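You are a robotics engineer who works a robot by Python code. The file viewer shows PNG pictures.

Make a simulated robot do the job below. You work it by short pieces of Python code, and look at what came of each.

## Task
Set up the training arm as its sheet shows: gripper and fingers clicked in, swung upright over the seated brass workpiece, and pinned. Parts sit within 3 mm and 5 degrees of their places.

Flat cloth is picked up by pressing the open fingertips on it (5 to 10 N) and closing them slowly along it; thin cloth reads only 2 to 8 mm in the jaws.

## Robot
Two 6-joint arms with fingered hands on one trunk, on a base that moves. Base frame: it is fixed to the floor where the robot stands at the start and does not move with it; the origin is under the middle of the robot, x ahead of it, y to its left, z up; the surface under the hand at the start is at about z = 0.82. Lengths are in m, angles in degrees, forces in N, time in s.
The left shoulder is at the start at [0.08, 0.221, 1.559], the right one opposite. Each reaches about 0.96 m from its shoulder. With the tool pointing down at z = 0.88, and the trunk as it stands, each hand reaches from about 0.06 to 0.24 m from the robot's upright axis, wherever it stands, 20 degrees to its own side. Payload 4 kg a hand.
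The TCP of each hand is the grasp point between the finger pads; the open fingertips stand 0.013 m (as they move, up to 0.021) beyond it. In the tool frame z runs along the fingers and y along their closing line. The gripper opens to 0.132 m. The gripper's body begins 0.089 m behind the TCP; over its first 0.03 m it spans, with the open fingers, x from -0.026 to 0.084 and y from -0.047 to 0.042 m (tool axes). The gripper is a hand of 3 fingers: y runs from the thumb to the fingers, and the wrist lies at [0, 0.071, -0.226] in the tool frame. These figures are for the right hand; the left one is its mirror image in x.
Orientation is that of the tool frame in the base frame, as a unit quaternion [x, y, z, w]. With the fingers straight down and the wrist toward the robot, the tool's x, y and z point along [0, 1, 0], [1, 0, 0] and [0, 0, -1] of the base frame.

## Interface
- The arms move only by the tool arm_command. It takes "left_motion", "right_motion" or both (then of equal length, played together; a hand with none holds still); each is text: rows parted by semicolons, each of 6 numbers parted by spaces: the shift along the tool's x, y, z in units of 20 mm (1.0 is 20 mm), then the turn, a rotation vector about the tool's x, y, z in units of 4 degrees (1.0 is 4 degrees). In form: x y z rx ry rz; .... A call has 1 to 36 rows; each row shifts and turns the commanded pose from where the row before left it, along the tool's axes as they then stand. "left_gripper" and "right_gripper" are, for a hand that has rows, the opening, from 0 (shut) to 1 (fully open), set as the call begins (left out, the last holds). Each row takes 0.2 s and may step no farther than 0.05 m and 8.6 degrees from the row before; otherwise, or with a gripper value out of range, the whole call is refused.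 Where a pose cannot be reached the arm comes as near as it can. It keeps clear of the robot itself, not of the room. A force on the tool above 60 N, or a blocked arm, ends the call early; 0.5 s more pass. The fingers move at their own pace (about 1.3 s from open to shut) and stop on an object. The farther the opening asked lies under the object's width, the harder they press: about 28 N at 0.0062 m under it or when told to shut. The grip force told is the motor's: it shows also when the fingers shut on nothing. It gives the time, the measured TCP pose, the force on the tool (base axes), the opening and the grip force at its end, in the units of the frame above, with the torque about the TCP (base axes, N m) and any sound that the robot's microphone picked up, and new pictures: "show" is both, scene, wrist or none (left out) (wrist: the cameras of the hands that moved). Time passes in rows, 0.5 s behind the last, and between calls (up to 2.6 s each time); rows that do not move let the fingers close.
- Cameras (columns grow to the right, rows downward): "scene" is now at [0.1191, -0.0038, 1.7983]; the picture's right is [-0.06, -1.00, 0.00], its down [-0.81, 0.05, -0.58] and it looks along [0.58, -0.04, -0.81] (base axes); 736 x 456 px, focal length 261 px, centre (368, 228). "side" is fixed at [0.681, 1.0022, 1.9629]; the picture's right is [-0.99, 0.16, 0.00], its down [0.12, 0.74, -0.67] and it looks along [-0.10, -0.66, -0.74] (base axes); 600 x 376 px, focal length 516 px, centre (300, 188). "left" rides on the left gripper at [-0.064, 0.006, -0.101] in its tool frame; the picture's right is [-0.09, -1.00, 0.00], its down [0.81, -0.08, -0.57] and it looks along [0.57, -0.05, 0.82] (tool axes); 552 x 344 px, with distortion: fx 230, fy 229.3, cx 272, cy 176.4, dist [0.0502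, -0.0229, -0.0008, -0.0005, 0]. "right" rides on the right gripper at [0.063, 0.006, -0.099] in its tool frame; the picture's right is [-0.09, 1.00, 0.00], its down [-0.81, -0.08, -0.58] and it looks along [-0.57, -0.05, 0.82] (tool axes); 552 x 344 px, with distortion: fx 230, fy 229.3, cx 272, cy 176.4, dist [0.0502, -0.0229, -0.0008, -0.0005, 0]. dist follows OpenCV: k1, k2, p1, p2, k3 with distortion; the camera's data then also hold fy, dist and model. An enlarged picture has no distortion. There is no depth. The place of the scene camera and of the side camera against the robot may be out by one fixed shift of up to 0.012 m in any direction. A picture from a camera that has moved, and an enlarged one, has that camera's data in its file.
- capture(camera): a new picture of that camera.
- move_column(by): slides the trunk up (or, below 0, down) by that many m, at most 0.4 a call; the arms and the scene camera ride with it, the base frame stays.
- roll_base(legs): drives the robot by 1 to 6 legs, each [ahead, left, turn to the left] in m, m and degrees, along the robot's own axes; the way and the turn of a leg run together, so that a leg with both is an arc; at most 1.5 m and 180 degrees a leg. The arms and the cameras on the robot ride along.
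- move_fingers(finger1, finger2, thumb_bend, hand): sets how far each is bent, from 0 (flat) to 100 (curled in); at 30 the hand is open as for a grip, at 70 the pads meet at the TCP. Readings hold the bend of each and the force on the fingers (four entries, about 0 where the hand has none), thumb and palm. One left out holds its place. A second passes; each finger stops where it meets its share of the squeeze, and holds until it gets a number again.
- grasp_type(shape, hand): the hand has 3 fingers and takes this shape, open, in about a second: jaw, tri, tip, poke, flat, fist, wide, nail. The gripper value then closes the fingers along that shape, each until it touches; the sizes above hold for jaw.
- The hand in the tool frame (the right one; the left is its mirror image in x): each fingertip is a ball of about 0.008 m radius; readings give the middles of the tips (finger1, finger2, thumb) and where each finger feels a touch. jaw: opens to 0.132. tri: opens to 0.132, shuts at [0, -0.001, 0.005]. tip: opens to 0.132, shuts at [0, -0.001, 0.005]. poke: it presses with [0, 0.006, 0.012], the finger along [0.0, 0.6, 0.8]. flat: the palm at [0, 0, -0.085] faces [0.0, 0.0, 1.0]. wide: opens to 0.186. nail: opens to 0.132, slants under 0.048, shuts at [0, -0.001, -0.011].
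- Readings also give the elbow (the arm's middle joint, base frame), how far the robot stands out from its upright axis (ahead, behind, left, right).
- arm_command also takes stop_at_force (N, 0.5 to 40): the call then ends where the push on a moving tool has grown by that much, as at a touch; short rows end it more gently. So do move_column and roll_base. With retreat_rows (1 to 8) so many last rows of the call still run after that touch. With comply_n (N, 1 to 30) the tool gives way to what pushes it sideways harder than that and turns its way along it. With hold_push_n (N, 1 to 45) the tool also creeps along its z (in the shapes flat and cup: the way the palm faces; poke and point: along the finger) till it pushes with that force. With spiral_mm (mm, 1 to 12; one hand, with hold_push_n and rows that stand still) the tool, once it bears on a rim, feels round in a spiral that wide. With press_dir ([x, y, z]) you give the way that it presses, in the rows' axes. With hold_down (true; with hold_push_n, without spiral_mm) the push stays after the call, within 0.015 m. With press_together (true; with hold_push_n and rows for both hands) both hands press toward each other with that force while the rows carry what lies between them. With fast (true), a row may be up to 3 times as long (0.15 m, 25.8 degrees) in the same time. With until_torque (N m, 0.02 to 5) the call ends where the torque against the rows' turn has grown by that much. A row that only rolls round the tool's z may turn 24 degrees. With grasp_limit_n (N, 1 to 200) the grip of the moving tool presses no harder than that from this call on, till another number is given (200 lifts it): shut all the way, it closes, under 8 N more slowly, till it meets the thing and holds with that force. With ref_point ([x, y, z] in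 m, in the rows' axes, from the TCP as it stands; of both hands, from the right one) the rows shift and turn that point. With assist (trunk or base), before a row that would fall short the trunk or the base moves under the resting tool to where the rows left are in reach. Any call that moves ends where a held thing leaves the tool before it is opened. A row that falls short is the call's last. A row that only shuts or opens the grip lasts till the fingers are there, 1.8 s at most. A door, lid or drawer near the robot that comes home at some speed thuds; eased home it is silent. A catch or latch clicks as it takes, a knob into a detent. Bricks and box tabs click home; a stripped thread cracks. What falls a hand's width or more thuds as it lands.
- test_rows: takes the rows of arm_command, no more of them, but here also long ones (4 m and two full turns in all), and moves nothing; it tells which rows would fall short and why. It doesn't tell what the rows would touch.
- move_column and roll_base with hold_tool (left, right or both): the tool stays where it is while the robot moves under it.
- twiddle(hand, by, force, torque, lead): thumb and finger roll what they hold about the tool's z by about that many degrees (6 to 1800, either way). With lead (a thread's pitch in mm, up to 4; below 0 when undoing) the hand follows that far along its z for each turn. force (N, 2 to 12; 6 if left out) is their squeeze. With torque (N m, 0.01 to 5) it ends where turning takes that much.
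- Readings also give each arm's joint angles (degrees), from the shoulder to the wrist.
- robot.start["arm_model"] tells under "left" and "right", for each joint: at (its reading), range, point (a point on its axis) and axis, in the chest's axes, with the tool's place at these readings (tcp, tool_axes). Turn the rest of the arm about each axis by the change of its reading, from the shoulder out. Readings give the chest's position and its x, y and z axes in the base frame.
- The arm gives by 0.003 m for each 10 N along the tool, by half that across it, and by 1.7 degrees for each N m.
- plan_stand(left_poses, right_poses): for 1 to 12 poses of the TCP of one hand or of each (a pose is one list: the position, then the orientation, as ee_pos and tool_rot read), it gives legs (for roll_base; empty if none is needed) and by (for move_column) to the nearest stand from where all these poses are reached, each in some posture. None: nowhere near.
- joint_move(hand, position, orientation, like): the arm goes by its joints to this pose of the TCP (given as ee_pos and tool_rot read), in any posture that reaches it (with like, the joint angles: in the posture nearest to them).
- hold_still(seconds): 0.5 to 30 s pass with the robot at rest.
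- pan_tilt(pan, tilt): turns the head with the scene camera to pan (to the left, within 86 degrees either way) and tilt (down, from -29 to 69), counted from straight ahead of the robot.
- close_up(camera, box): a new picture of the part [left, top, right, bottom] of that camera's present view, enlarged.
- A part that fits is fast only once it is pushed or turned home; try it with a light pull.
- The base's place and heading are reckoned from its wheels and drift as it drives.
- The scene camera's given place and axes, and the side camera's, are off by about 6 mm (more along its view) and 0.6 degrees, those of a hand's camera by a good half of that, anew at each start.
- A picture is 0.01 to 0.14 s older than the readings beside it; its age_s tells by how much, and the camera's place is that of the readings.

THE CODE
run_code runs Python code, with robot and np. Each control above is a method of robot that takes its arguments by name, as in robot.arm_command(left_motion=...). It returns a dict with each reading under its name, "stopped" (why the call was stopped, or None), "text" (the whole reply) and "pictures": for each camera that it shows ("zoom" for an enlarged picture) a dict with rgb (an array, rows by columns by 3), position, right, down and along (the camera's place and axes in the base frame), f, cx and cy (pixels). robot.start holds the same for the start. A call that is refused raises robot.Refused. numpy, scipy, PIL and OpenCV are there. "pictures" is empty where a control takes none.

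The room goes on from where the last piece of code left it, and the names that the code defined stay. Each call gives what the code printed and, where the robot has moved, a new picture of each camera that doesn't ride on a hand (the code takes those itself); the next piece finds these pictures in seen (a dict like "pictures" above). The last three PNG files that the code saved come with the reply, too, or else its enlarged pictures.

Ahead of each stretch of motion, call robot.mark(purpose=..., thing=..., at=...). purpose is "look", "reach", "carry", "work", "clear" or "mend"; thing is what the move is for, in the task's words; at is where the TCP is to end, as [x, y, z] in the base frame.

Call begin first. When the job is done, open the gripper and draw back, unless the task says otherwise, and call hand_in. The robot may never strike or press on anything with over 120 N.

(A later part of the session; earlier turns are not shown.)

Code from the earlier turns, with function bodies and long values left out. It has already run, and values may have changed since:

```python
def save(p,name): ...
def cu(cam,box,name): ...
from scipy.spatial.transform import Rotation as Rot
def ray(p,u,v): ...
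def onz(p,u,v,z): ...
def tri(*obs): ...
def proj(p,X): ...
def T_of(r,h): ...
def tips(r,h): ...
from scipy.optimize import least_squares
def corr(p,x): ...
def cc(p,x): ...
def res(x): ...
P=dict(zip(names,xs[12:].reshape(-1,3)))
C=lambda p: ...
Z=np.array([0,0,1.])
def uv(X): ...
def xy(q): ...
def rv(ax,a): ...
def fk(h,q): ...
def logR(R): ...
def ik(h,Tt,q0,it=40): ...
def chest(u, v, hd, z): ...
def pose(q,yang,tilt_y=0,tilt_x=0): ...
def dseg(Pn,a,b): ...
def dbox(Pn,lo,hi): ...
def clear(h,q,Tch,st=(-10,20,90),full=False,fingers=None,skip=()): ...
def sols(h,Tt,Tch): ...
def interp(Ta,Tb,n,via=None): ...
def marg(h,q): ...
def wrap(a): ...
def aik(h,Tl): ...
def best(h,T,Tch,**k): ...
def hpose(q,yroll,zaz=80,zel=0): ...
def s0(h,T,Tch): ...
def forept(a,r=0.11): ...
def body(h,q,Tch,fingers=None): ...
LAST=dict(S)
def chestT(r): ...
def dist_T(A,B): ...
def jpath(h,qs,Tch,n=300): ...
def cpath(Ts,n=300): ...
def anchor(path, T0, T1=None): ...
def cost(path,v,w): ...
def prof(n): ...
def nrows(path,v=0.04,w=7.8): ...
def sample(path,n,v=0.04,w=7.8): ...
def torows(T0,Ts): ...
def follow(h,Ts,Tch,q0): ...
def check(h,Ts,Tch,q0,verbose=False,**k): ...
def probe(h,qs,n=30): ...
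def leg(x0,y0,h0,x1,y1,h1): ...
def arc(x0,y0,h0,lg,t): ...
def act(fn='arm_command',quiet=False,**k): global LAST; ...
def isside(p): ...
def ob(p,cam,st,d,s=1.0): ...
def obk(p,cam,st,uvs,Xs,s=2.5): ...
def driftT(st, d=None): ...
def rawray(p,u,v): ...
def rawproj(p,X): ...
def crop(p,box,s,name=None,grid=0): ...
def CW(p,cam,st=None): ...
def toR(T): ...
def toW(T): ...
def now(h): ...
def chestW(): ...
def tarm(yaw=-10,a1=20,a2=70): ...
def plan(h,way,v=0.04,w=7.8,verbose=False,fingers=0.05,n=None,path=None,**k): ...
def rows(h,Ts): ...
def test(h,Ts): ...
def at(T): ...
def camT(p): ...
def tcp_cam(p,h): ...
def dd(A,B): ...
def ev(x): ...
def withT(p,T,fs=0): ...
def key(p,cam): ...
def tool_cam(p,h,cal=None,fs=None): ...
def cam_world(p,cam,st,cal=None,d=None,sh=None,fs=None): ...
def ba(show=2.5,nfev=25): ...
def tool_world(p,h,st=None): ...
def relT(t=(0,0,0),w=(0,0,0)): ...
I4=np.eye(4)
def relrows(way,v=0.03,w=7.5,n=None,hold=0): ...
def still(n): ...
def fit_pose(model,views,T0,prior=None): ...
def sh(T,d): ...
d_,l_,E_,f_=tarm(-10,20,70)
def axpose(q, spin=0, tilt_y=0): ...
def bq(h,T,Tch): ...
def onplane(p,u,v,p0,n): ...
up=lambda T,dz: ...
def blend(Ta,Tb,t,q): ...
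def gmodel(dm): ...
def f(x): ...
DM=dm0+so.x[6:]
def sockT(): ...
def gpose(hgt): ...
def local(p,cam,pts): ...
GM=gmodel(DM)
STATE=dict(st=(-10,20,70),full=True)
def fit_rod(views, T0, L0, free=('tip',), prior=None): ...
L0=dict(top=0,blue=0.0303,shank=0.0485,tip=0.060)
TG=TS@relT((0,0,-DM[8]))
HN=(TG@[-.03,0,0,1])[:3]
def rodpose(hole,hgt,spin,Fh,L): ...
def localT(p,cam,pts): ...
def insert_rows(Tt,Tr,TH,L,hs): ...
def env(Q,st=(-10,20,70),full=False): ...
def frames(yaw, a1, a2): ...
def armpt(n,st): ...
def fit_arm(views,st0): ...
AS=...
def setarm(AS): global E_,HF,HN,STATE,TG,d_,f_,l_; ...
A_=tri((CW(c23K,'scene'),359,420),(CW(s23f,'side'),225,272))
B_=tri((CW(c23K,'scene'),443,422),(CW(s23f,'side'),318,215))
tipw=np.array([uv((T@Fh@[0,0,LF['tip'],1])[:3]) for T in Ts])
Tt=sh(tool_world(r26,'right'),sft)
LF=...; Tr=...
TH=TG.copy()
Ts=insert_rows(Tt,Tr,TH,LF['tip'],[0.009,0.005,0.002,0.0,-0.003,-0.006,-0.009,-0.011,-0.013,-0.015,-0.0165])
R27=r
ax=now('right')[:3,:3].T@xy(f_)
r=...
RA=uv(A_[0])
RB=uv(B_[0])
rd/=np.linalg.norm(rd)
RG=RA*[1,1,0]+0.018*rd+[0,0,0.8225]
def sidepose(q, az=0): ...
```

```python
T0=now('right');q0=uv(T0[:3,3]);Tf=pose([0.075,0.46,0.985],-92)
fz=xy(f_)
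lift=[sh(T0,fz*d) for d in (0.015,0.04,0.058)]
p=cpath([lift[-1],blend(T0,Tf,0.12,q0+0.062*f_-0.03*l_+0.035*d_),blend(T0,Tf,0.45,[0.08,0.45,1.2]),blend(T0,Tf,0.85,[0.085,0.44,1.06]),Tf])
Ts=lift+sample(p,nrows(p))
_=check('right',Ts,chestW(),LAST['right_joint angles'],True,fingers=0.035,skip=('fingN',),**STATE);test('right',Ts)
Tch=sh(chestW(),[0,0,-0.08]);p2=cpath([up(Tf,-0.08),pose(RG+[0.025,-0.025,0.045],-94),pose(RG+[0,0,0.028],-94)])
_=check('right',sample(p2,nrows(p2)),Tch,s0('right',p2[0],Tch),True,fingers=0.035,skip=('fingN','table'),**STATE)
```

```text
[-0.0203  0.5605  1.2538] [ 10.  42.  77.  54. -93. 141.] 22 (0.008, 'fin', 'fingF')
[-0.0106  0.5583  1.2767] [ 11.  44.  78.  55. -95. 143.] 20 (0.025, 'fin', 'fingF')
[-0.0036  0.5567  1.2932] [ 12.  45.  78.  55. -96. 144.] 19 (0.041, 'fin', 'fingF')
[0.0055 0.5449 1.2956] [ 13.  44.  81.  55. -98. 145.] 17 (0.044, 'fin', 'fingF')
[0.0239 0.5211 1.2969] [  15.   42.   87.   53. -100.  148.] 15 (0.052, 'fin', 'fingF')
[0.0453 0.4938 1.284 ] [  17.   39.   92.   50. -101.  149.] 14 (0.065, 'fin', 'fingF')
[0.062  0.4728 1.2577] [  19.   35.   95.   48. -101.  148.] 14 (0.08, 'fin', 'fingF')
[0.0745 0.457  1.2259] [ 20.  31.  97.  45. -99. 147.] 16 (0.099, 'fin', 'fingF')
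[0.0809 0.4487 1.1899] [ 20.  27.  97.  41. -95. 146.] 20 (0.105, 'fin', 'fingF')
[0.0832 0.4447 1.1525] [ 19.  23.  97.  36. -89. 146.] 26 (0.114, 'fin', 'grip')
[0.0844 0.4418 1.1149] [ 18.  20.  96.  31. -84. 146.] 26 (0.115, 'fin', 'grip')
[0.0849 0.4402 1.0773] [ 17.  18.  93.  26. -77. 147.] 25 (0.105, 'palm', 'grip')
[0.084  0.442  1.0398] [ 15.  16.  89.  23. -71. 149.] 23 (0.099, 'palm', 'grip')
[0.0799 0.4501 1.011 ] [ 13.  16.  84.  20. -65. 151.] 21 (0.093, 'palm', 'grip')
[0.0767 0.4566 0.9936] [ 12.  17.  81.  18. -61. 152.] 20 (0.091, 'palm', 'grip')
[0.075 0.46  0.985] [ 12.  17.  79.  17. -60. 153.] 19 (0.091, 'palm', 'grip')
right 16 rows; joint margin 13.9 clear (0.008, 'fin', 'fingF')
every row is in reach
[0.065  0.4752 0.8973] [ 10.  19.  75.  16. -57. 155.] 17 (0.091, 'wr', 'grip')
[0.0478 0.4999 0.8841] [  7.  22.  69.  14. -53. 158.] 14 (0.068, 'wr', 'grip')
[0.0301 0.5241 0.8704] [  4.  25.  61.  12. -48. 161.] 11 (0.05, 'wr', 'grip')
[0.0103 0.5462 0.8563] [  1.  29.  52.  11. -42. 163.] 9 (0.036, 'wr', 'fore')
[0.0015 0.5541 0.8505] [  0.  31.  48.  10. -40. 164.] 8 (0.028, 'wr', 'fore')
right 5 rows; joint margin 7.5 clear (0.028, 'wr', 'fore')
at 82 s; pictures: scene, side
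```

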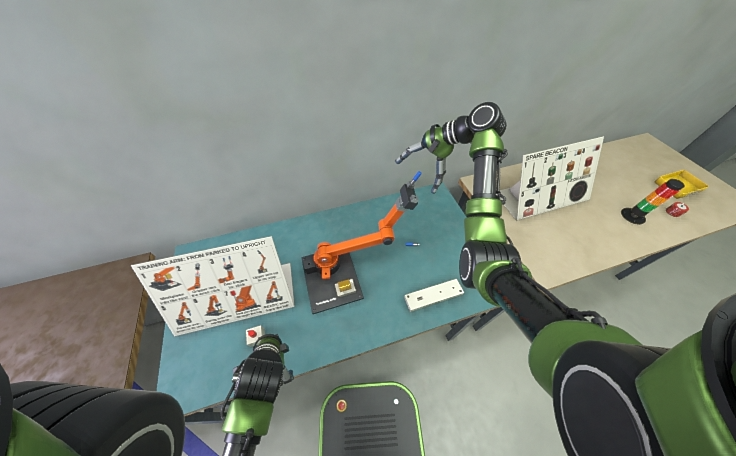

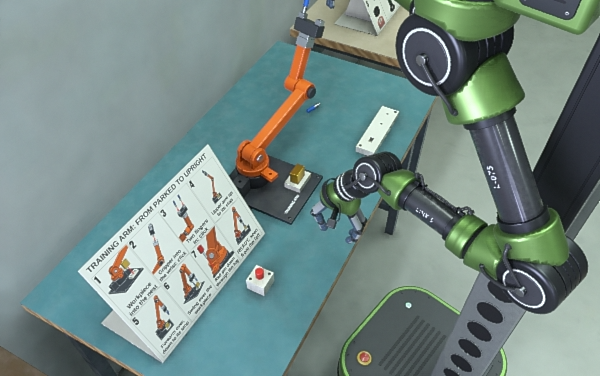

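```python
robot.mark(purpose='mend',thing='fallen first finger',at=at(pose(RG,-94)))
r=act(right_motion=rows('right',Ts),right_gripper=0.24);R30=r
print(r['right_fingertips'],r['right_bend'])
if 'pop' not in r['text']:
    r=act('move_column',by=-0.08);R31=r
    r31=robot.capture(camera='right')['pictures']['right'];save(r31,'a.png')
    c31=cu('scene',[365,175,465,275],'b.png')
```

```text
t 85.7 stopped: None
  right uv [0.0697 0.4634 0.9862] F [-0.6, 1.0, 0.9] M [0.02, -0.04, 0.02] open 0.0313 grip 0.1 q [11.8, 16.4, 0.0, 80.3, 16.8, -60.3, 152.6]
  ["right joints allow a turn about the tool's z of: [10.0, -330.0]"]
[[0.0124, 0.0242, -0.0108], [-0.0124, 0.0237, -0.0109], [-0.0007, -0.0251, -0.0122]] [65.0, 65.0, 48.0]
t 87.2 stopped: None
  left uv [-0.5396  0.2048  0.9179] F [-0.4, -0.7, 0.0] M [0.01, 0.04, 0.0] open 0.0478 grip 0.2 q [-8.0, -46.6, 0.0, 134.6, -21.3, -53.0, -145.7]
  right uv [0.0697 0.4626 0.9062] F [-0.4, 0.7, -0.3] M [-0.01, 0.02, -0.01] open 0.0313 grip 0.1 q [11.8, 16.4, 0.0, 80.4, 16.8, -60.3, 152.5]
at 87 s; pictures: scene, side, a.png, b.png
```

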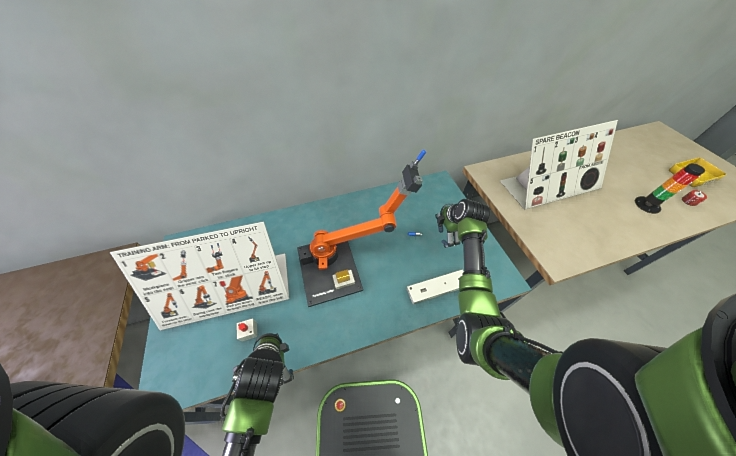

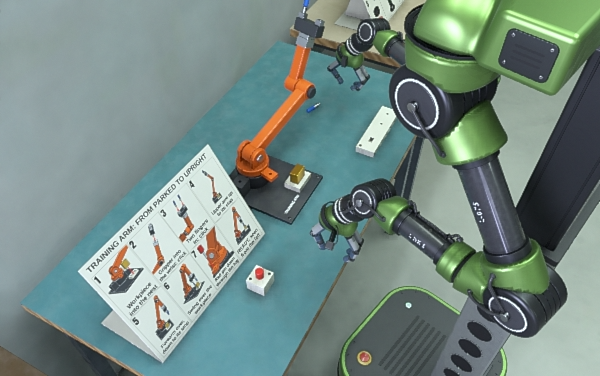

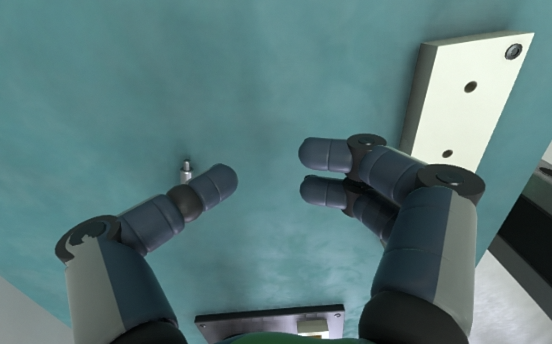

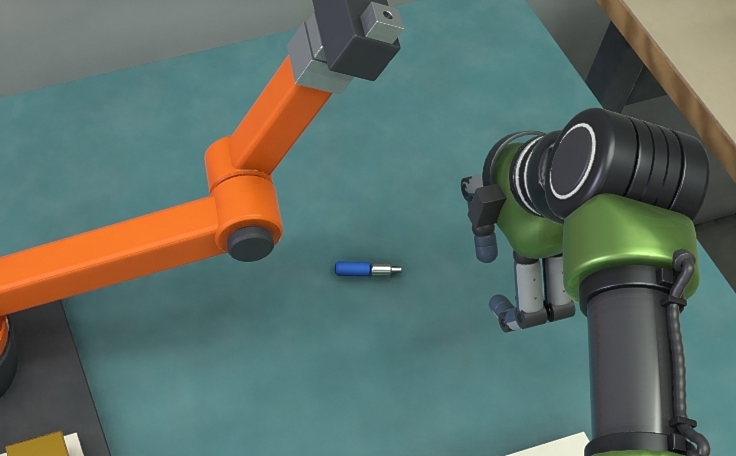

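```python
Ts=plan('right',[pose(RG+[0.025,-0.025,0.042],-94),pose(RG+[0,0,0.024],-94)],v=0.03,fingers=0.035,skip=('fingN','table'));test('right',Ts)
r=act(right_motion=rows('right',Ts));R32=r
r32=cu('right',[190,60,370,230],'a.png')
s32=cu('side',[285,25,385,130],'b.png')
```

```text
right 7 rows; joint margin 7.7 clear (0.029, 'wr', 'fore')
every row is in reach
t 89.0 stopped: None
  right uv [-0.0075  0.5587  0.846 ] F [0.4, 0.4, 0.4] M [-0.02, 0.0, 0.02] open 0.0313 grip 0.0 q [0.4, 30.4, 0.0, 48.6, 10.2, -39.9, 164.7]
  ["right joints allow a turn about the tool's z of: [0.0, -50.0]"]
at 89 s; pictures: scene, side, a.png, b.png
```

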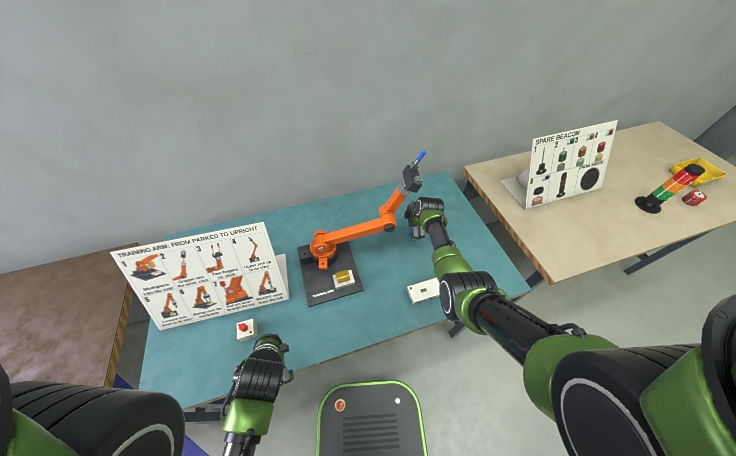

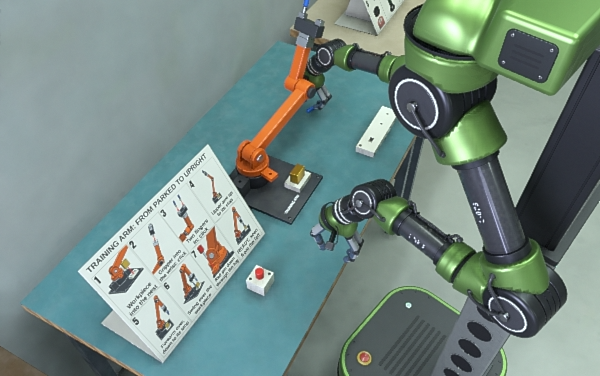

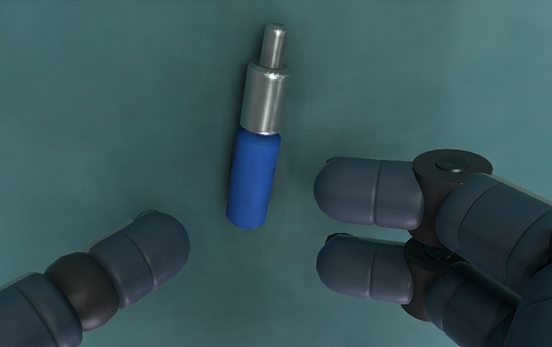

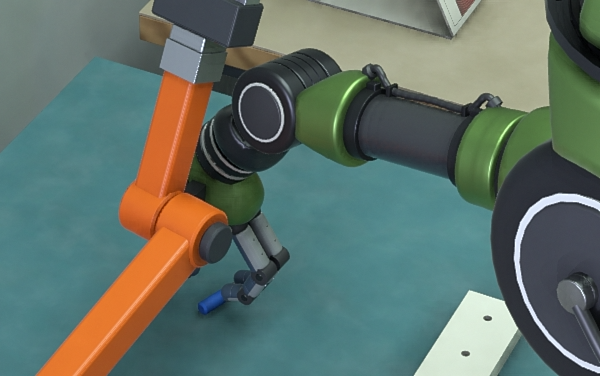

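```python
Tt=tool_world(r32,'right');Ti=np.linalg.inv(Tt);c=CW(r32,'right')
for z in (0.8275,0.829,0.8305):
    pts=[(Ti@np.r_[onz(c,u,v,z),1])[:3] for u,v in ((276,27),(261,125),(245,217))];print(z,pts,np.linalg.norm(pts[0]-pts[2]),np.degrees(np.arctan2(*(pts[0]-pts[2])[1::-1])))
print(Ti[:3,:3]@-Z)
```

```text
0.8275 [array([0.0429, 0.0101, 0.0187]), array([0.0175, 0.0039, 0.0188]), array([-0.013 , -0.0042,  0.0189])] 0.05774550616254349 14.356779110529406
0.829 [array([0.0432, 0.0101, 0.0172]), array([0.0181, 0.0039, 0.0173]), array([-0.0121, -0.0041,  0.0174])] 0.057063641963092215 14.356779110529367
0.8305 [array([0.0435, 0.01  , 0.0157]), array([0.0187, 0.004 , 0.0158]), array([-0.0111, -0.0039,  0.0159])] 0.0563817777636409 14.356779110529395
[ 0.0048 -0.004   1.    ]
at 89 s; pictures: none, as the robot has not moved
```

```python
dn=Ti[:3,:3]@-Z;o=np.array([0.0040,0.0007,0])
Ts=[relT(o*min(1,k/2)+dn*d,(0.2,0.25,2*min(1,k/2))) for k,d in enumerate((0.006,0.012,0.018,0.022,0.025,0.028,0.031,0.034),1)]
z0=LAST['right_ee_pos'][2]
r=act(right_motion=torows(I4,Ts),stop_at_force=3);print('down',z0-r['right_ee_pos'][2],r['right_finger forces'],r.get('right_touch'))
r33=cu('right',[190,60,370,230],'a.png')
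```

```text
t 91.3 stopped: stopped in row 8 (right hand): the force on the tool changed by as much as was asked; the commanded pose now lies on the row's line, as far along as the tool got
  right uv [-0.0042  0.559   0.8175] F [-1.4, 0.3, 2.1] M [-0.03, -0.04, -0.05] open 0.0314 grip 0.0 q [0.5, 33.3, 0.0, 38.6, 10.2, -32.2, 165.3]
  ["right joints allow a turn about the tool's z of: [0.0, -40.0]", "stopped in row 8 (right hand): the force on the tool changed by as much as was asked; the commanded pose now lies on the row's line, as far along as the tool got"]
down 0.02849999999999997 [0.0, 0.1, 0.0, 0.0, 1.7, 0.0] [None, None, [0.0018, -0.0226, -0.0017]]
at 91 s; pictures: scene, side, a.png
```

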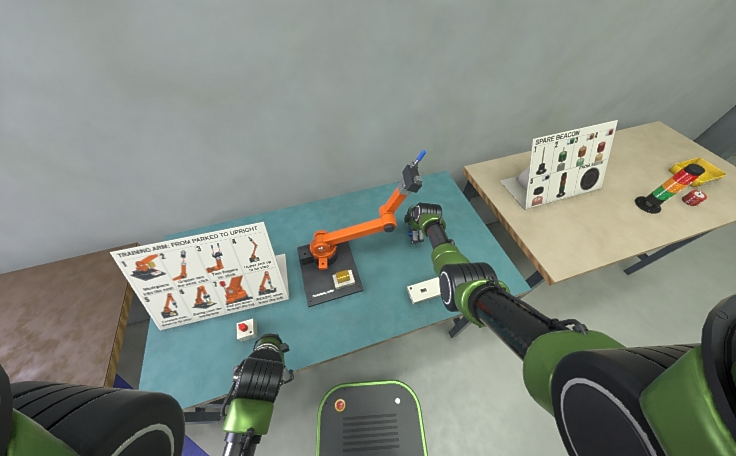

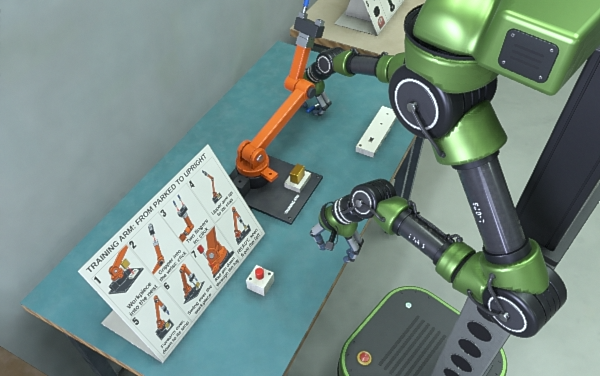

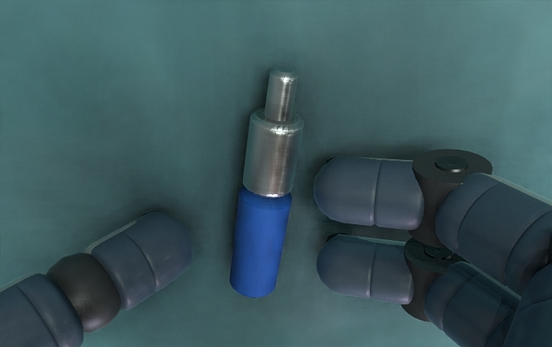

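```python
r=act(right_motion=still(7),right_gripper=0.0,grasp_limit_n=5,hold_push_n=3);R34=r
print(r['right_fingertips'],r['right_finger forces'],r.get('right_touch'))
r34=cu('right',[190,60,370,230],'a.png')
```

```text
t 94.3 stopped: None
  right uv [-0.0047  0.5591  0.8178] F [-0.3, -0.8, 2.2] M [-0.02, 0.01, 0.03] open 0.0094 grip 5.0 q [0.5, 33.3, 0.0, 38.4, 10.1, -32.1, 165.4]
  ["right joints allow a turn about the tool's z of: [0.0, -40.0]"]
[[0.012, 0.0135, -0.0111], [-0.0124, 0.0102, -0.0108], [0.0001, -0.0128, -0.0123]] [2.8, 1.9, 0.1, 0.0, 5.6, 0.0] [[0.0113, 0.0076, -0.0101], [-0.0099, 0.0049, -0.0105], [-0.0006, -0.0087, -0.0085]]
at 94 s; pictures: scene, side, a.png
```

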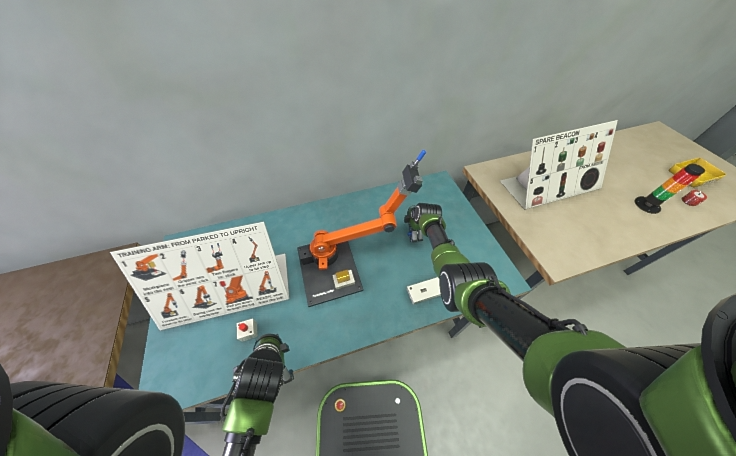

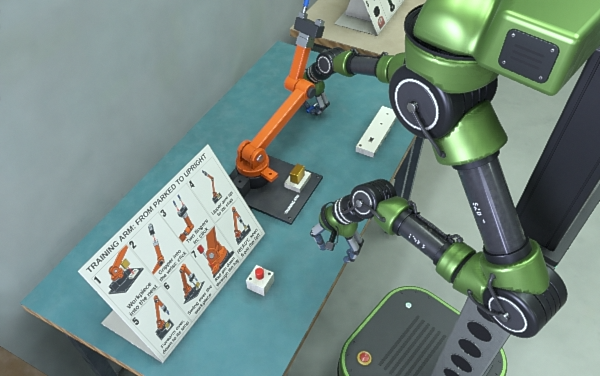

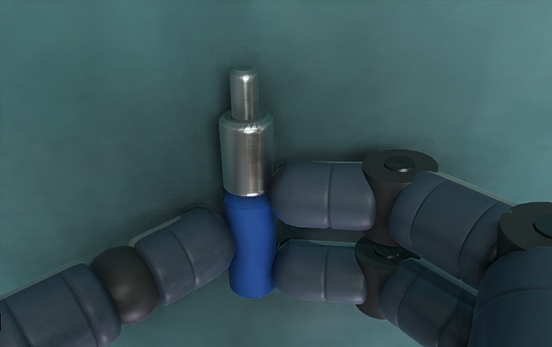

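```python
r=act(right_motion=torows(I4,[relT((0,0,-d)) for d in (0.002,0.008,0.016,0.024)]),right_gripper=0.0,grasp_limit_n=16);R35=r
print(r['right_fingertips'],r['right_finger forces'],r.get('right_touch'))
r35=cu('right',[190,60,370,230],'a.png')
s35=cu('side',[290,75,350,125],'b.png')
c35=cu('scene',[385,195,455,255],'c.png')
```

```text
t 95.7 stopped: None
  right uv [-0.0052  0.5586  0.8405] F [-0.7, 0.5, -0.3] M [0.01, 0.02, -0.03] open 0.0089 grip 16.2 q [0.4, 30.7, 0.0, 47.1, 8.7, -38.0, 167.1]
  ["right joints allow a turn about the tool's z of: [0.0, -50.0]"]
[[0.0125, 0.0119, -0.0109], [-0.0124, 0.0102, -0.0108], [-0.0001, -0.0119, -0.0125]] [6.0, 5.9, 0.1, 0.1, 11.7, 0.0] [[0.0113, 0.0066, -0.0088], [-0.0107, 0.0052, -0.0096], [-0.0006, -0.0064, -0.0114]]
at 96 s; pictures: scene, side, a.png, b.png, c.png
```

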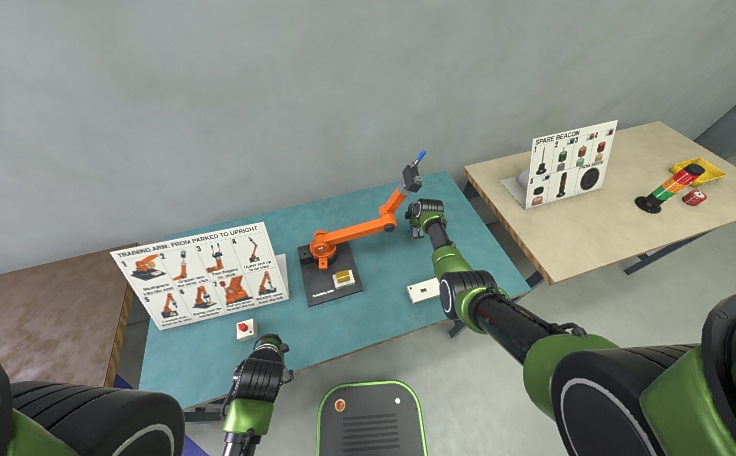

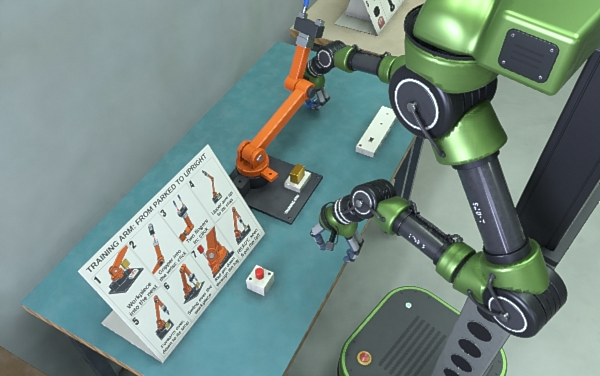

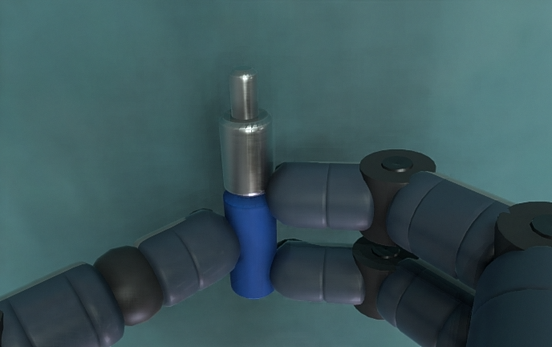

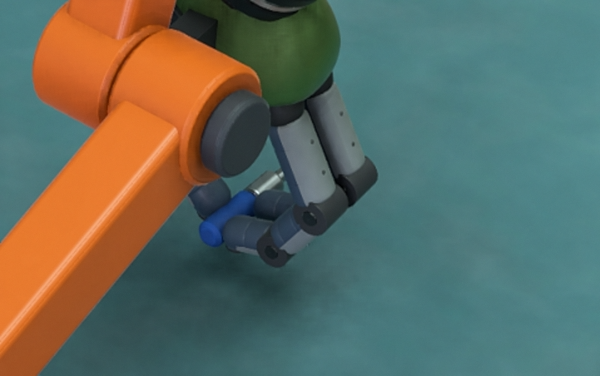

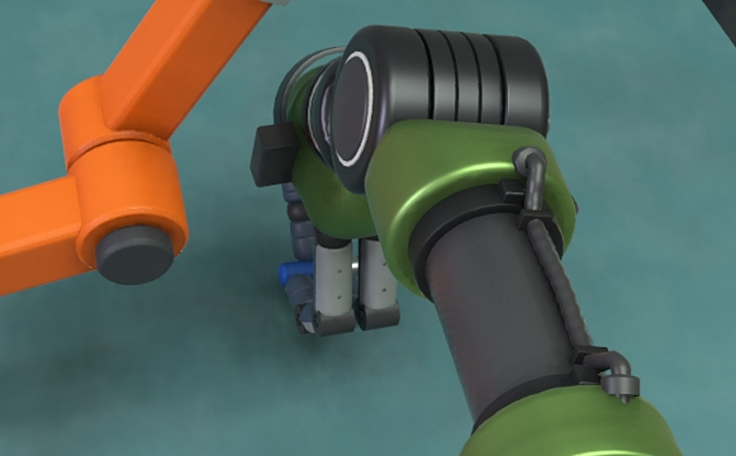

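```python
_body=body
def body(h,q,Tch,fingers=None):
    Q,r,nm=_body(h,q,Tch,fingers);T=Tch@fk(h,q)[0];sx=1 if h=='right' else -1
    return np.r_[Q,[uv((T@[-sx*0.05,-0.005,-0.135,1])[:3])]],np.r_[r,0.022],nm+['box']
RX=relT((-0.0165,0,-0.009),(0,90,0))
Tr,LF=fit_rod([(tool_cam(r35,'right'),dict(top=(252,285),blue=(247,189),shank=(244,127),tip=(243,78)),2)],RX,L0,free=(),prior=(0.0015,0.03))
Fh=Tr;print(Fh[:3,3],Fh[:3,2],Fh@[0,0,0.059,1])
def siderod(hole,hgt,az):
    T=sidepose([0,0,0],az);a=np.cross(T[:3,:3]@Fh[:3,2],TG[:3,2]);T[:3,:3]=Rot.from_rotvec(a).as_matrix()@T[:3,:3]
    T[:3,3]=hole-TG[:3,2]*hgt-T[:3,:3]@(Fh@[0,0,0.059,1])[:3];return T
Tch=chestW();q0=np.array(LAST['right_joint angles']);T0=now('right')
Tp=siderod(HN,0.010,-10);Tq=sh(siderod(HN,0.03,-10),-0.04*Tp[:3,2])
Ta=pose([0.06,0.46,0.91],-85)
qa,qq,qp=[s0('right',T,Tch) for T in (Ta,Tq,Tp)];print(qa,qq,qp)
qm=0.5*(qa+qq);qm[[0,1,3]]=[10,-3,115]
p=anchor(jpath('right',[q0,qa,qm,qq,qp],Tch),T0)
p=anchor(p[::-1],Tp)[::-1]
Ts=plan('right',None,path=p,verbose=True,fingers=0.03,skip=('fingN','table'));test('right',Ts)
tipw=np.array([uv((T@Fh@[0,0,0.059,1])[:3]) for T in Ts]);print('tip vs near hole',np.c_[(tipw-uv(HN))@f_,(tipw-uv(HN))@l_,(tipw-uv(HN))@np.cross(l_,f_)][-9:])
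```

```text
res [ 0.8  0.1  0.6  2.5  0.1 -1.6 -0.8 -0.9 -0.9 -1.3 -1.7 -2.1  1. ]
[-0.0191 -0.0019 -0.0076] [ 0.9977  0.0615 -0.0287] [ 0.0398  0.0017 -0.0093  1.    ]
[ 11.0679  16.6225   0.      80.3633  21.0767 -62.6985 146.1731] [ -8.3142  -6.4512   0.     130.844  -46.1169 -54.8956 -34.4013] [ -9.7764  -1.4178   0.     122.8935 -49.0498 -53.8338 -30.7334]
[0.007  0.546  0.8467] [  2.  30.  49.  11. -41. 167.] 5 (0.042, 'wr', 'fore')
[0.0191 0.5216 0.8623] [  5.  27.  57.  16. -49. 164.] 8 (0.061, 'wr', 'grip')
[0.0367 0.4915 0.8805] [  9.  23.  66.  19. -57. 158.] 14 (0.079, 'box', 'fore')
[0.0538 0.4675 0.8985] [ 11.  19.  75.  21. -62. 151.] 21 (0.092, 'box', 'fore')
[0.0631 0.4596 0.9124] [ 11.  16.  81.  21. -62. 144.] 28 (0.096, 'box', 'fore')
[0.0745 0.4529 0.9214] [ 11.  14.  86.  20. -62. 138.] 34 (0.104, 'box', 'fore')
[0.0874 0.4457 0.9293] [ 11.  12.  89.  18. -62. 132.] 40 (0.11, 'wr', 'grip')
[0.1007 0.4387 0.9379] [ 11.  10.  92.  16. -62. 126.] 46 (0.115, 'wr', 'grip')
[0.1138 0.4322 0.9478] [ 11.   8.  95.  13. -62. 120.] 52 (0.12, 'wr', 'grip')
[0.1263 0.4262 0.9591] [ 11.   7.  97.  11. -61. 114.] 50 (0.123, 'palm', 'grip')
[0.1379 0.4208 0.9718] [ 11.   5.  99.   9. -61. 108.] 48 (0.126, 'palm', 'grip')
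[0.1484 0.4161 0.986 ] [ 11.   4. 101.   6. -61. 102.] 46 (0.129, 'palm', 'grip')
[0.1577 0.412  1.0015] [ 11.   3. 103.   4. -61.  96.] 44 (0.131, 'palm', 'grip')
[0.1655 0.4087 1.0181] [ 11.   2. 105.   1. -60.  90.] 42 (0.134, 'palm', 'grip')
[0.1718 0.4062 1.0357] [ 10.   1. 107.  -1. -60.  84.] 40 (0.137, 'palm', 'grip')
[0.1766 0.4044 1.0541] [ 10.  -0. 109.  -4. -60.  78.] 38 (0.139, 'palm', 'grip')
[0.1798 0.4035 1.0732] [ 10.  -1. 111.  -6. -60.  72.] 36 (0.134, 'cam', 'grip')
[0.1815 0.4033 1.0928] [ 10.  -2. 112.  -9. -59.  66.] 35 (0.129, 'cam', 'grip')
[0.1816 0.4041 1.1129] [ 10.  -3. 114. -11. -59.  59.] 33 (0.125, 'cam', 'grip')
[0.1799 0.4061 1.1331] [ 10.  -3. 115. -14. -59.  53.] 32 (0.12, 'cam', 'grip')
[0.1745 0.4101 1.1517] [  9.  -3. 117. -16. -58.  47.] 30 (0.114, 'cam', 'grip')
[0.166  0.4155 1.1685] [  9.  -4. 118. -18. -58.  41.] 29 (0.107, 'cam', 'grip')
[0.1552 0.4215 1.1838] [  8.  -4. 119. -20. -58.  35.] 28 (0.1, 'cam', 'grip')
[0.1425 0.4277 1.1974] [  7.  -4. 121. -22. -58.  28.] 26 (0.094, 'cam', 'grip')
[0.1285 0.434  1.2096] [  6.  -5. 122. -24. -58.  22.] 25 (0.088, 'cam', 'grip')
[0.1133 0.44   1.2202] [  5.  -5. 123. -26. -57.  16.] 24 (0.084, 'cam', 'grip')
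[0.0973 0.4456 1.2293] [  4.  -5. 124. -28. -57.  10.] 23 (0.081, 'cam', 'grip')
[0.0808 0.4506 1.237 ] [  2.  -5. 125. -30. -57.   4.] 22 (0.08, 'cam', 'grip')
[0.0639 0.455  1.2434] [  1.  -5. 126. -32. -57.  -3.] 21 (0.08, 'cam', 'grip')
[0.0469 0.4587 1.2484] [ -1.  -6. 127. -34. -57.  -9.] 20 (0.081, 'cam', 'grip')
[0.0301 0.4616 1.2523] [ -2.  -6. 128. -37. -56. -15.] 19 (0.078, 'fin', 'fingF')
[0.0134 0.4637 1.2553] [ -4.  -6. 129. -39. -56. -21.] 18 (0.072, 'fin', 'fingF')
[-0.0029  0.465   1.2577] [ -5.  -6. 130. -41. -56. -27.] 17 (0.069, 'fin', 'grip')
[-0.0192  0.4657  1.2603] [ -7.  -6. 131. -44. -55. -33.] 16 (0.064, 'fin', 'grip')
[-0.0305  0.4799  1.2587] [ -9.  -5. 128. -48. -54. -34.] 19 (0.055, 'fin', 'grip')
[-0.0315  0.4982  1.2516] [-10.  -3. 125. -49. -54. -32.] 22 (0.041, 'fin', 'fingF')
[-0.0315  0.5075  1.2483] [-10.  -1. 123. -49. -54. -31.] 24 (0.032, 'fin', 'fingF')
right 37 rows; joint margin 5.3 clear (0.032, 'fin', 'fingF')
Traceback (most recent call last):
  File "code94", line 19, in <module>
    Ts=plan('right',None,path=p,verbose=True,fingers=0.03,skip=('fingN','table'));test('right',Ts)
                                                                                  ~~~~^^^^^^^^^^^^
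  File "code30", line 21, in test
    def test(h,Ts): print(robot.test_rows(**{h+'_motion':rows(h,Ts)})['text'].split('\n')[0])
                          ~~~~~~~~~~~~~~~^^^^^^^^^^^^^^^^^^^^^^^^^^^^
Refused: the rows must be a list of 1 to 36 entries
at 96 s; pictures: none, as the robot has not moved
```

```python
qm[[0,1,3]]=[4,-4,114]
p=anchor(jpath('right',[q0,qa,qm,qq,qp],Tch),T0);p=anchor(p[::-1],Tp)[::-1]
Ts=plan('right',None,path=p,w=8.3,fingers=0.03,skip=('fingN','table'));test('right',Ts)
tipw=np.array([uv((T@Fh@[0,0,0.059,1])[:3]) for T in Ts]);print('tip vs near hole',np.c_[(tipw-uv(HN))@f_,(tipw-uv(HN))@l_,(tipw-uv(HN))@np.cross(l_,f_)][-12:])
print([clear('right',q,Tch,fingers=0.03,skip=('fingN','table'),**STATE) for q in follow('right',Ts,Tch,q0)][::3])
```

```text
right 35 rows; joint margin 5.4 clear (0.032, 'fin', 'fingF')
every row is in reach
tip vs near hole [[ 0.0347 -0.0106  0.0893]
 [ 0.0361 -0.0121  0.0744]
 [ 0.0363 -0.0143  0.0609]
 [ 0.0355 -0.0171  0.0488]
 [ 0.034  -0.0204  0.0382]
 [ 0.0322 -0.0242  0.0294]
 [ 0.0304 -0.0285  0.0221]
 [ 0.0289 -0.033   0.0162]
 [ 0.0282 -0.0377  0.0108]
 [ 0.0227 -0.0267  0.0036]
 [ 0.0141 -0.0091  0.0014]
 [ 0.01    0.     -0.    ]]
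[(0.044, 'wr', 'fore'), (0.092, 'box', 'fore'), (0.108, 'box', 'hub'), (0.12, 'palm', 'grip'), (0.122, 'palm', 'grip'), (0.101, 'cam', 'grip'), (0.075, 'cam', 'grip'), (0.06, 'cam', 'grip'), (0.06, 'cam', 'grip'), (0.071, 'fin', 'fingF'), (0.065, 'fin', 'grip'), (0.041, 'fin', 'fingF')]
at 96 s; pictures: scene, side
```

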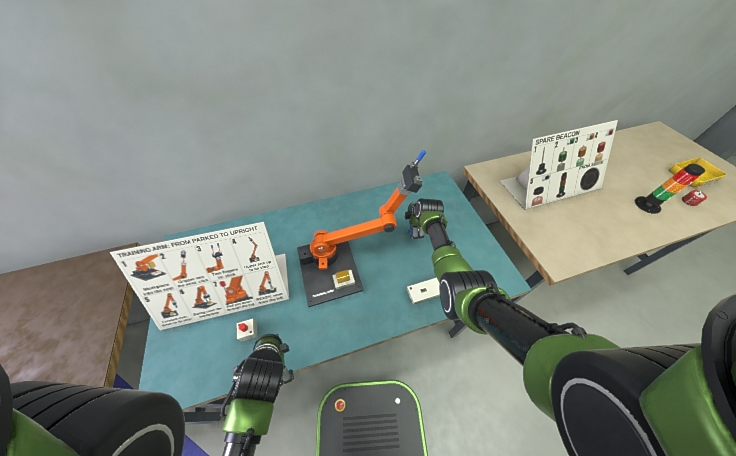

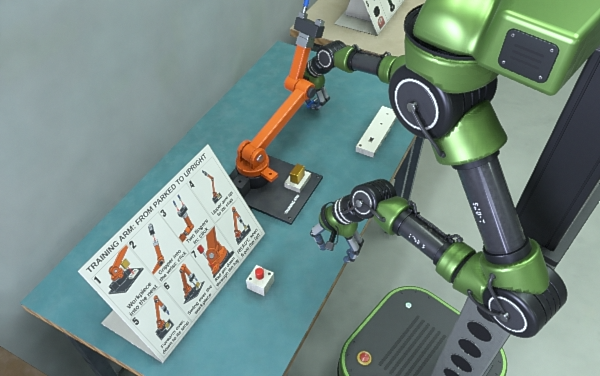

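```python
robot.mark(purpose='mend',thing='first finger into the gripper',at=at(siderod(HN,-0.0105,-10)))
r=act(right_motion=rows('right',Ts));R36=r
print(dd(Ts[-1],now('right')),r['right_fingertips'],r['right_finger forces'])
r36=cu('right',[190,20,370,230],'a.png')
s36=cu('side',[285,0,350,48],'b.png')
c36=cu('scene',[380,135,460,200],'c.png')
```

```text
t 103.1 stopped: None
  right uv [-0.0398  0.509   1.2488] F [0.3, 0.7, -0.4] M [-0.03, -0.01, 0.03] open 0.0081 grip 16.0 q [-9.8, -2.2, 0.0, 123.6, -49.4, -53.5, -30.4]
  ["right joints allow a turn about the tool's z of: [250.0, -90.0]"]
(array([-0.3,  0.9, -1.2]), array([-0.17, -0.09, -0.17])) [[0.0117, 0.0101, -0.0131], [-0.0116, 0.0104, -0.0118], [-0.0001, -0.0119, -0.0125]] [5.9, 5.4, 0.0, 0.0, 11.4, 0.1]
at 103 s; pictures: scene, side, a.png, b.png, c.png
```

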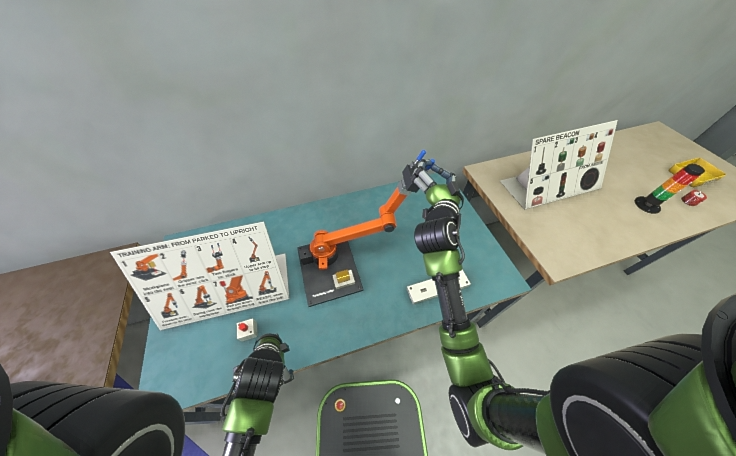

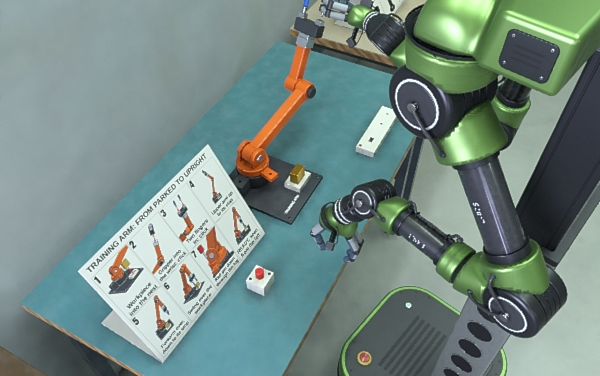

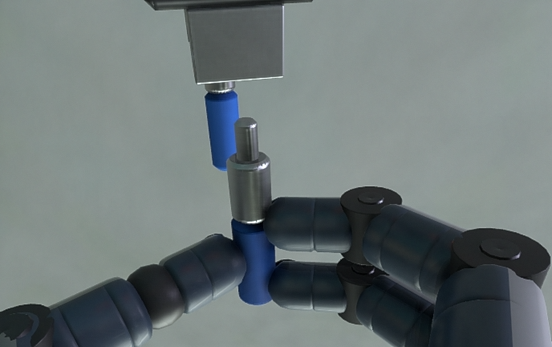

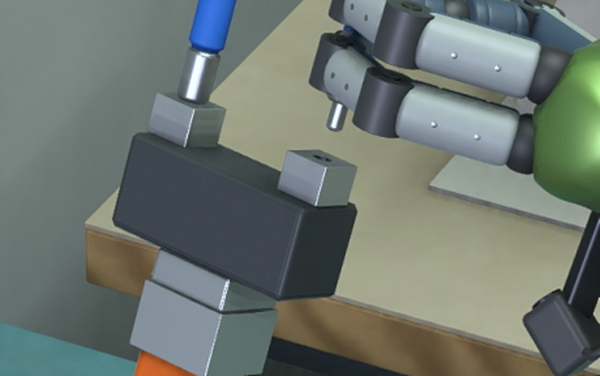

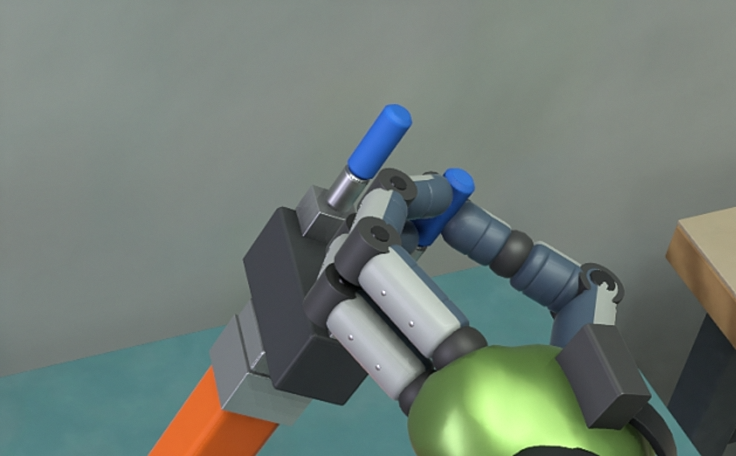

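```python
gp=lambda x:(TG@np.r_[x,1])[:3]
for n in ('f1','f3','f4','b2','b3'): P['G'+n]=gp(GM[n])
P['GtF']=armpt('tF',AS)
sv,_=localT(s36,'side',dict(HN=(322,158),Gf1=(286,150),Gf4=(323,167),Gf3=(358,166)));cv,_=localT(c36,'scene',dict(GtF=(398,115),Gb2=(274,389),Gb3=(343,404)))
Tt0=tool_world(r36,'right');tc=tool_cam(r36,'right')
def un(x): Tt=sh(Tt0,x[:3]);return Tt,Fh@ev(np.r_[x[3:8],0])
def f(x):
    Tt,F=un(x);Ti=np.linalg.inv(Tt);r=[]
    for X,q in ((GM['f3'],(195,83)),(GM['f4'],(283,77)),(np.array(GM['f3'])+[0,0,DM[2]],(188,10)),(np.array(GM['f4'])+[0,0,DM[2]],(284,4))): r+=list((proj(tc,(Ti@np.r_[gp(X),1])[:3])-q)/1.5)
    for n,q in dict(tip=(246,123),shank=(248,165),blue=(252,217),top=(256,295)).items(): r+=list((proj(tc,(F@[0,0,L0[n],1])[:3])-q)/2)
    r+=list((proj(sv,(Tt@F@[0,0,L0['tip'],1])[:3])-(334,127))/1.0)+list((proj(cv,(Tt@F@[0,0,0,1])[:3])-(460,179))/2)
    return np.r_[r,x[:3]/0.003,x[3:6]/0.003,x[6:8]/0.05]
so=least_squares(f,np.zeros(8),x_scale=0.01);print(np.round(so.fun,1));Tt,F=un(so.x);Tr=Tt@F
TH=TG.copy();TH[:3,3]=HN
e=(np.linalg.inv(TH)@Tr@[0,0,0.059,1])[:3];print('tip vs hole',e*1000,'axis',np.degrees((np.linalg.inv(TH)@Tr)[:2,2]),'in hand',F[:3,3],F[:3,2])
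print(np.sqrt(np.diag(np.linalg.inv(so.jac.T@so.jac))))
```

```text
side offset [[-1.3, -1.3], [-2.2, -1.2], [-3.4, -1.2], [-0.3, -1.4]]
scene offset [[0.9, -2.9], [4.5, -1.3], [2.1, -4.7]]
[ 0.9  0.3  0.2 -0.2 -0.7 -0.3 -0.5  0.3 -0.2  0.   0.1 -1.5  0.1  1.4  0.7  0.  -0.1  0.5  1.2 -1.1 -0.3  0.8  0.9 -0.1 -0.   0.2  0.2 -0.2]
tip vs hole [ -2.4938  -1.3709 -11.6284] axis [0.9842 0.4505] in hand [-0.0185 -0.002  -0.0075] [ 0.9984  0.0537 -0.0163]
[0.0006 0.0006 0.0002 0.0008 0.0005 0.0003 0.0118 0.0143]
at 103 s; pictures: none, as the robot has not moved
```

```python
Ts=insert_rows(Tt,Tr,TH,0.059,[0.008,0.004,0.002,0.0,-0.003,-0.006,-0.009,-0.011,-0.013,-0.0145,-0.016])
robot.mark(purpose='work',thing='first finger in: click',at=at(Tt@Ts[-4]))
r=act(right_motion=torows(I4,Ts),stop_at_force=13);R37=r
print('in by',-(toW(T_of(r,'right'))[:3,3]-Tt[:3,3])@xy(f_),r['right_fingertips'],r['right_finger forces'])
r37=cu('right',[190,20,370,230],'a.png')
s37=cu('side',[285,0,350,48],'b.png')
```

```text
t 106.0 stopped: stopped in row 11 (right hand): the held thing left the tool; the commanded pose is now the measured one
  right uv [-0.0483  0.5128  1.2216] F [-0.3, 0.1, 0.5] M [0.02, -0.03, -0.04] open 0.0002 grip 15.7 q [-10.8, -2.8, 0.0, 120.4, -51.0, -52.3, -27.1]
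  ["right joints allow a turn about the tool's z of: [240.0, -90.0]", 'heard: thud', 'stopped in row 11 (right hand): the held thing left the tool; the commanded pose is now the measured one']
in by 0.03055695920585428 [[0.0116, 0.0056, -0.012], [-0.0122, 0.0043, -0.0115], [0.0, -0.0059, -0.0131]] [0.0, 0.0, 0.0, 0.0, 0.1, 0.1]
at 106 s; pictures: scene, side, a.png, b.png
```

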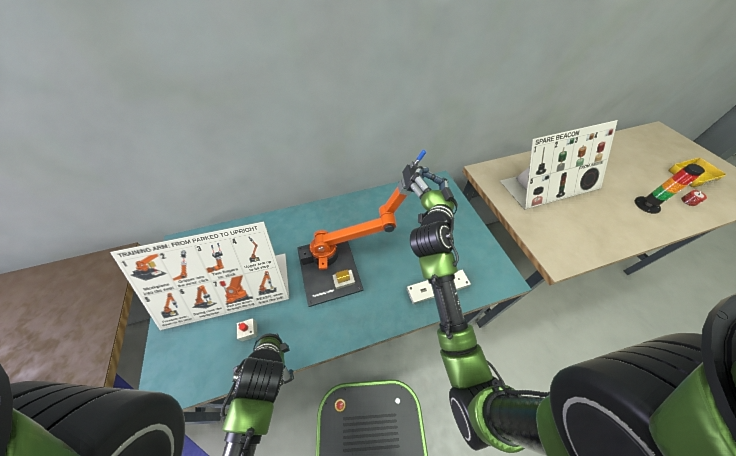

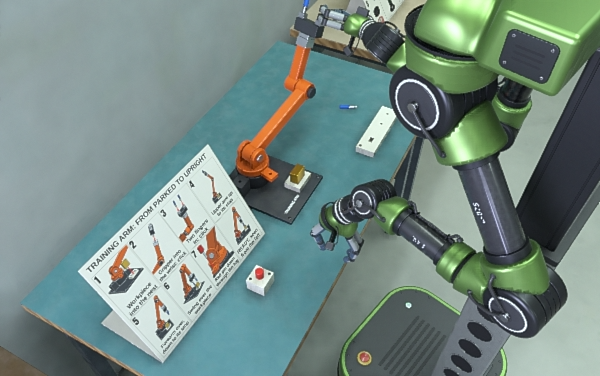

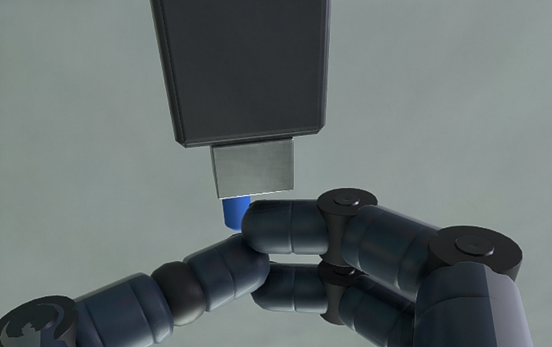

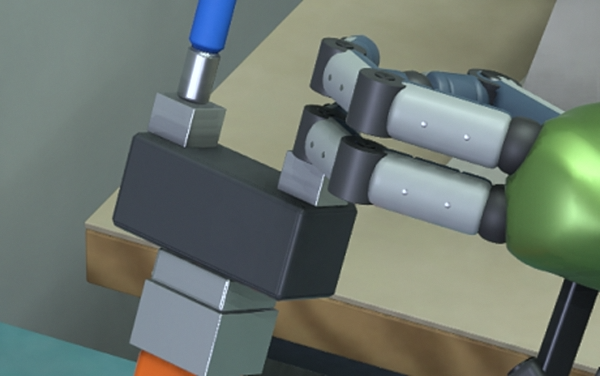

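```python
s37f=cu('side',[318,80,398,135],'a.png')
c37f=cu('scene',[395,235,485,310],'b.png')
Tt0=tool_world(r37,'right');tc=tool_cam(r37,'right')
def f(x):
    Ti=np.linalg.inv(sh(Tt0,x[:3]));r=[]
    for X,q in ((GM['f3'],(220,199)),(GM['f4'],(294,190)),(np.array(GM['f3'])+[0,0,DM[2]],(211,147)),(np.array(GM['f4'])+[0,0,DM[2]],(293,138))): r+=list((proj(tc,(Ti@np.r_[gp(X),1])[:3])-q)/1.5)
    return np.r_[r,x/0.003]
so=least_squares(f,np.zeros(3),x_scale=0.01);print(np.round(so.fun,1),so.x)
for T in (sh(Tt0,so.x),Tt0,now('right'),Tt@Ts[-1]): print((np.linalg.inv(TH)@T@F@[0,0,0.059,1])[:3]*1000)
```

```text
[-0.8  0.2 -0.4 -0.1  0.8 -0.1  0.3  0.   0.1  0.4  1. ] [0.0002 0.0012 0.0029]
[ 0.8854  0.3503 15.6677]
[ 1.6519  2.312  17.9369]
[ 0.9436  1.9401 18.8079]
[ 0.0001  0.0001 15.997 ]
at 106 s; pictures: a.png, b.png
```

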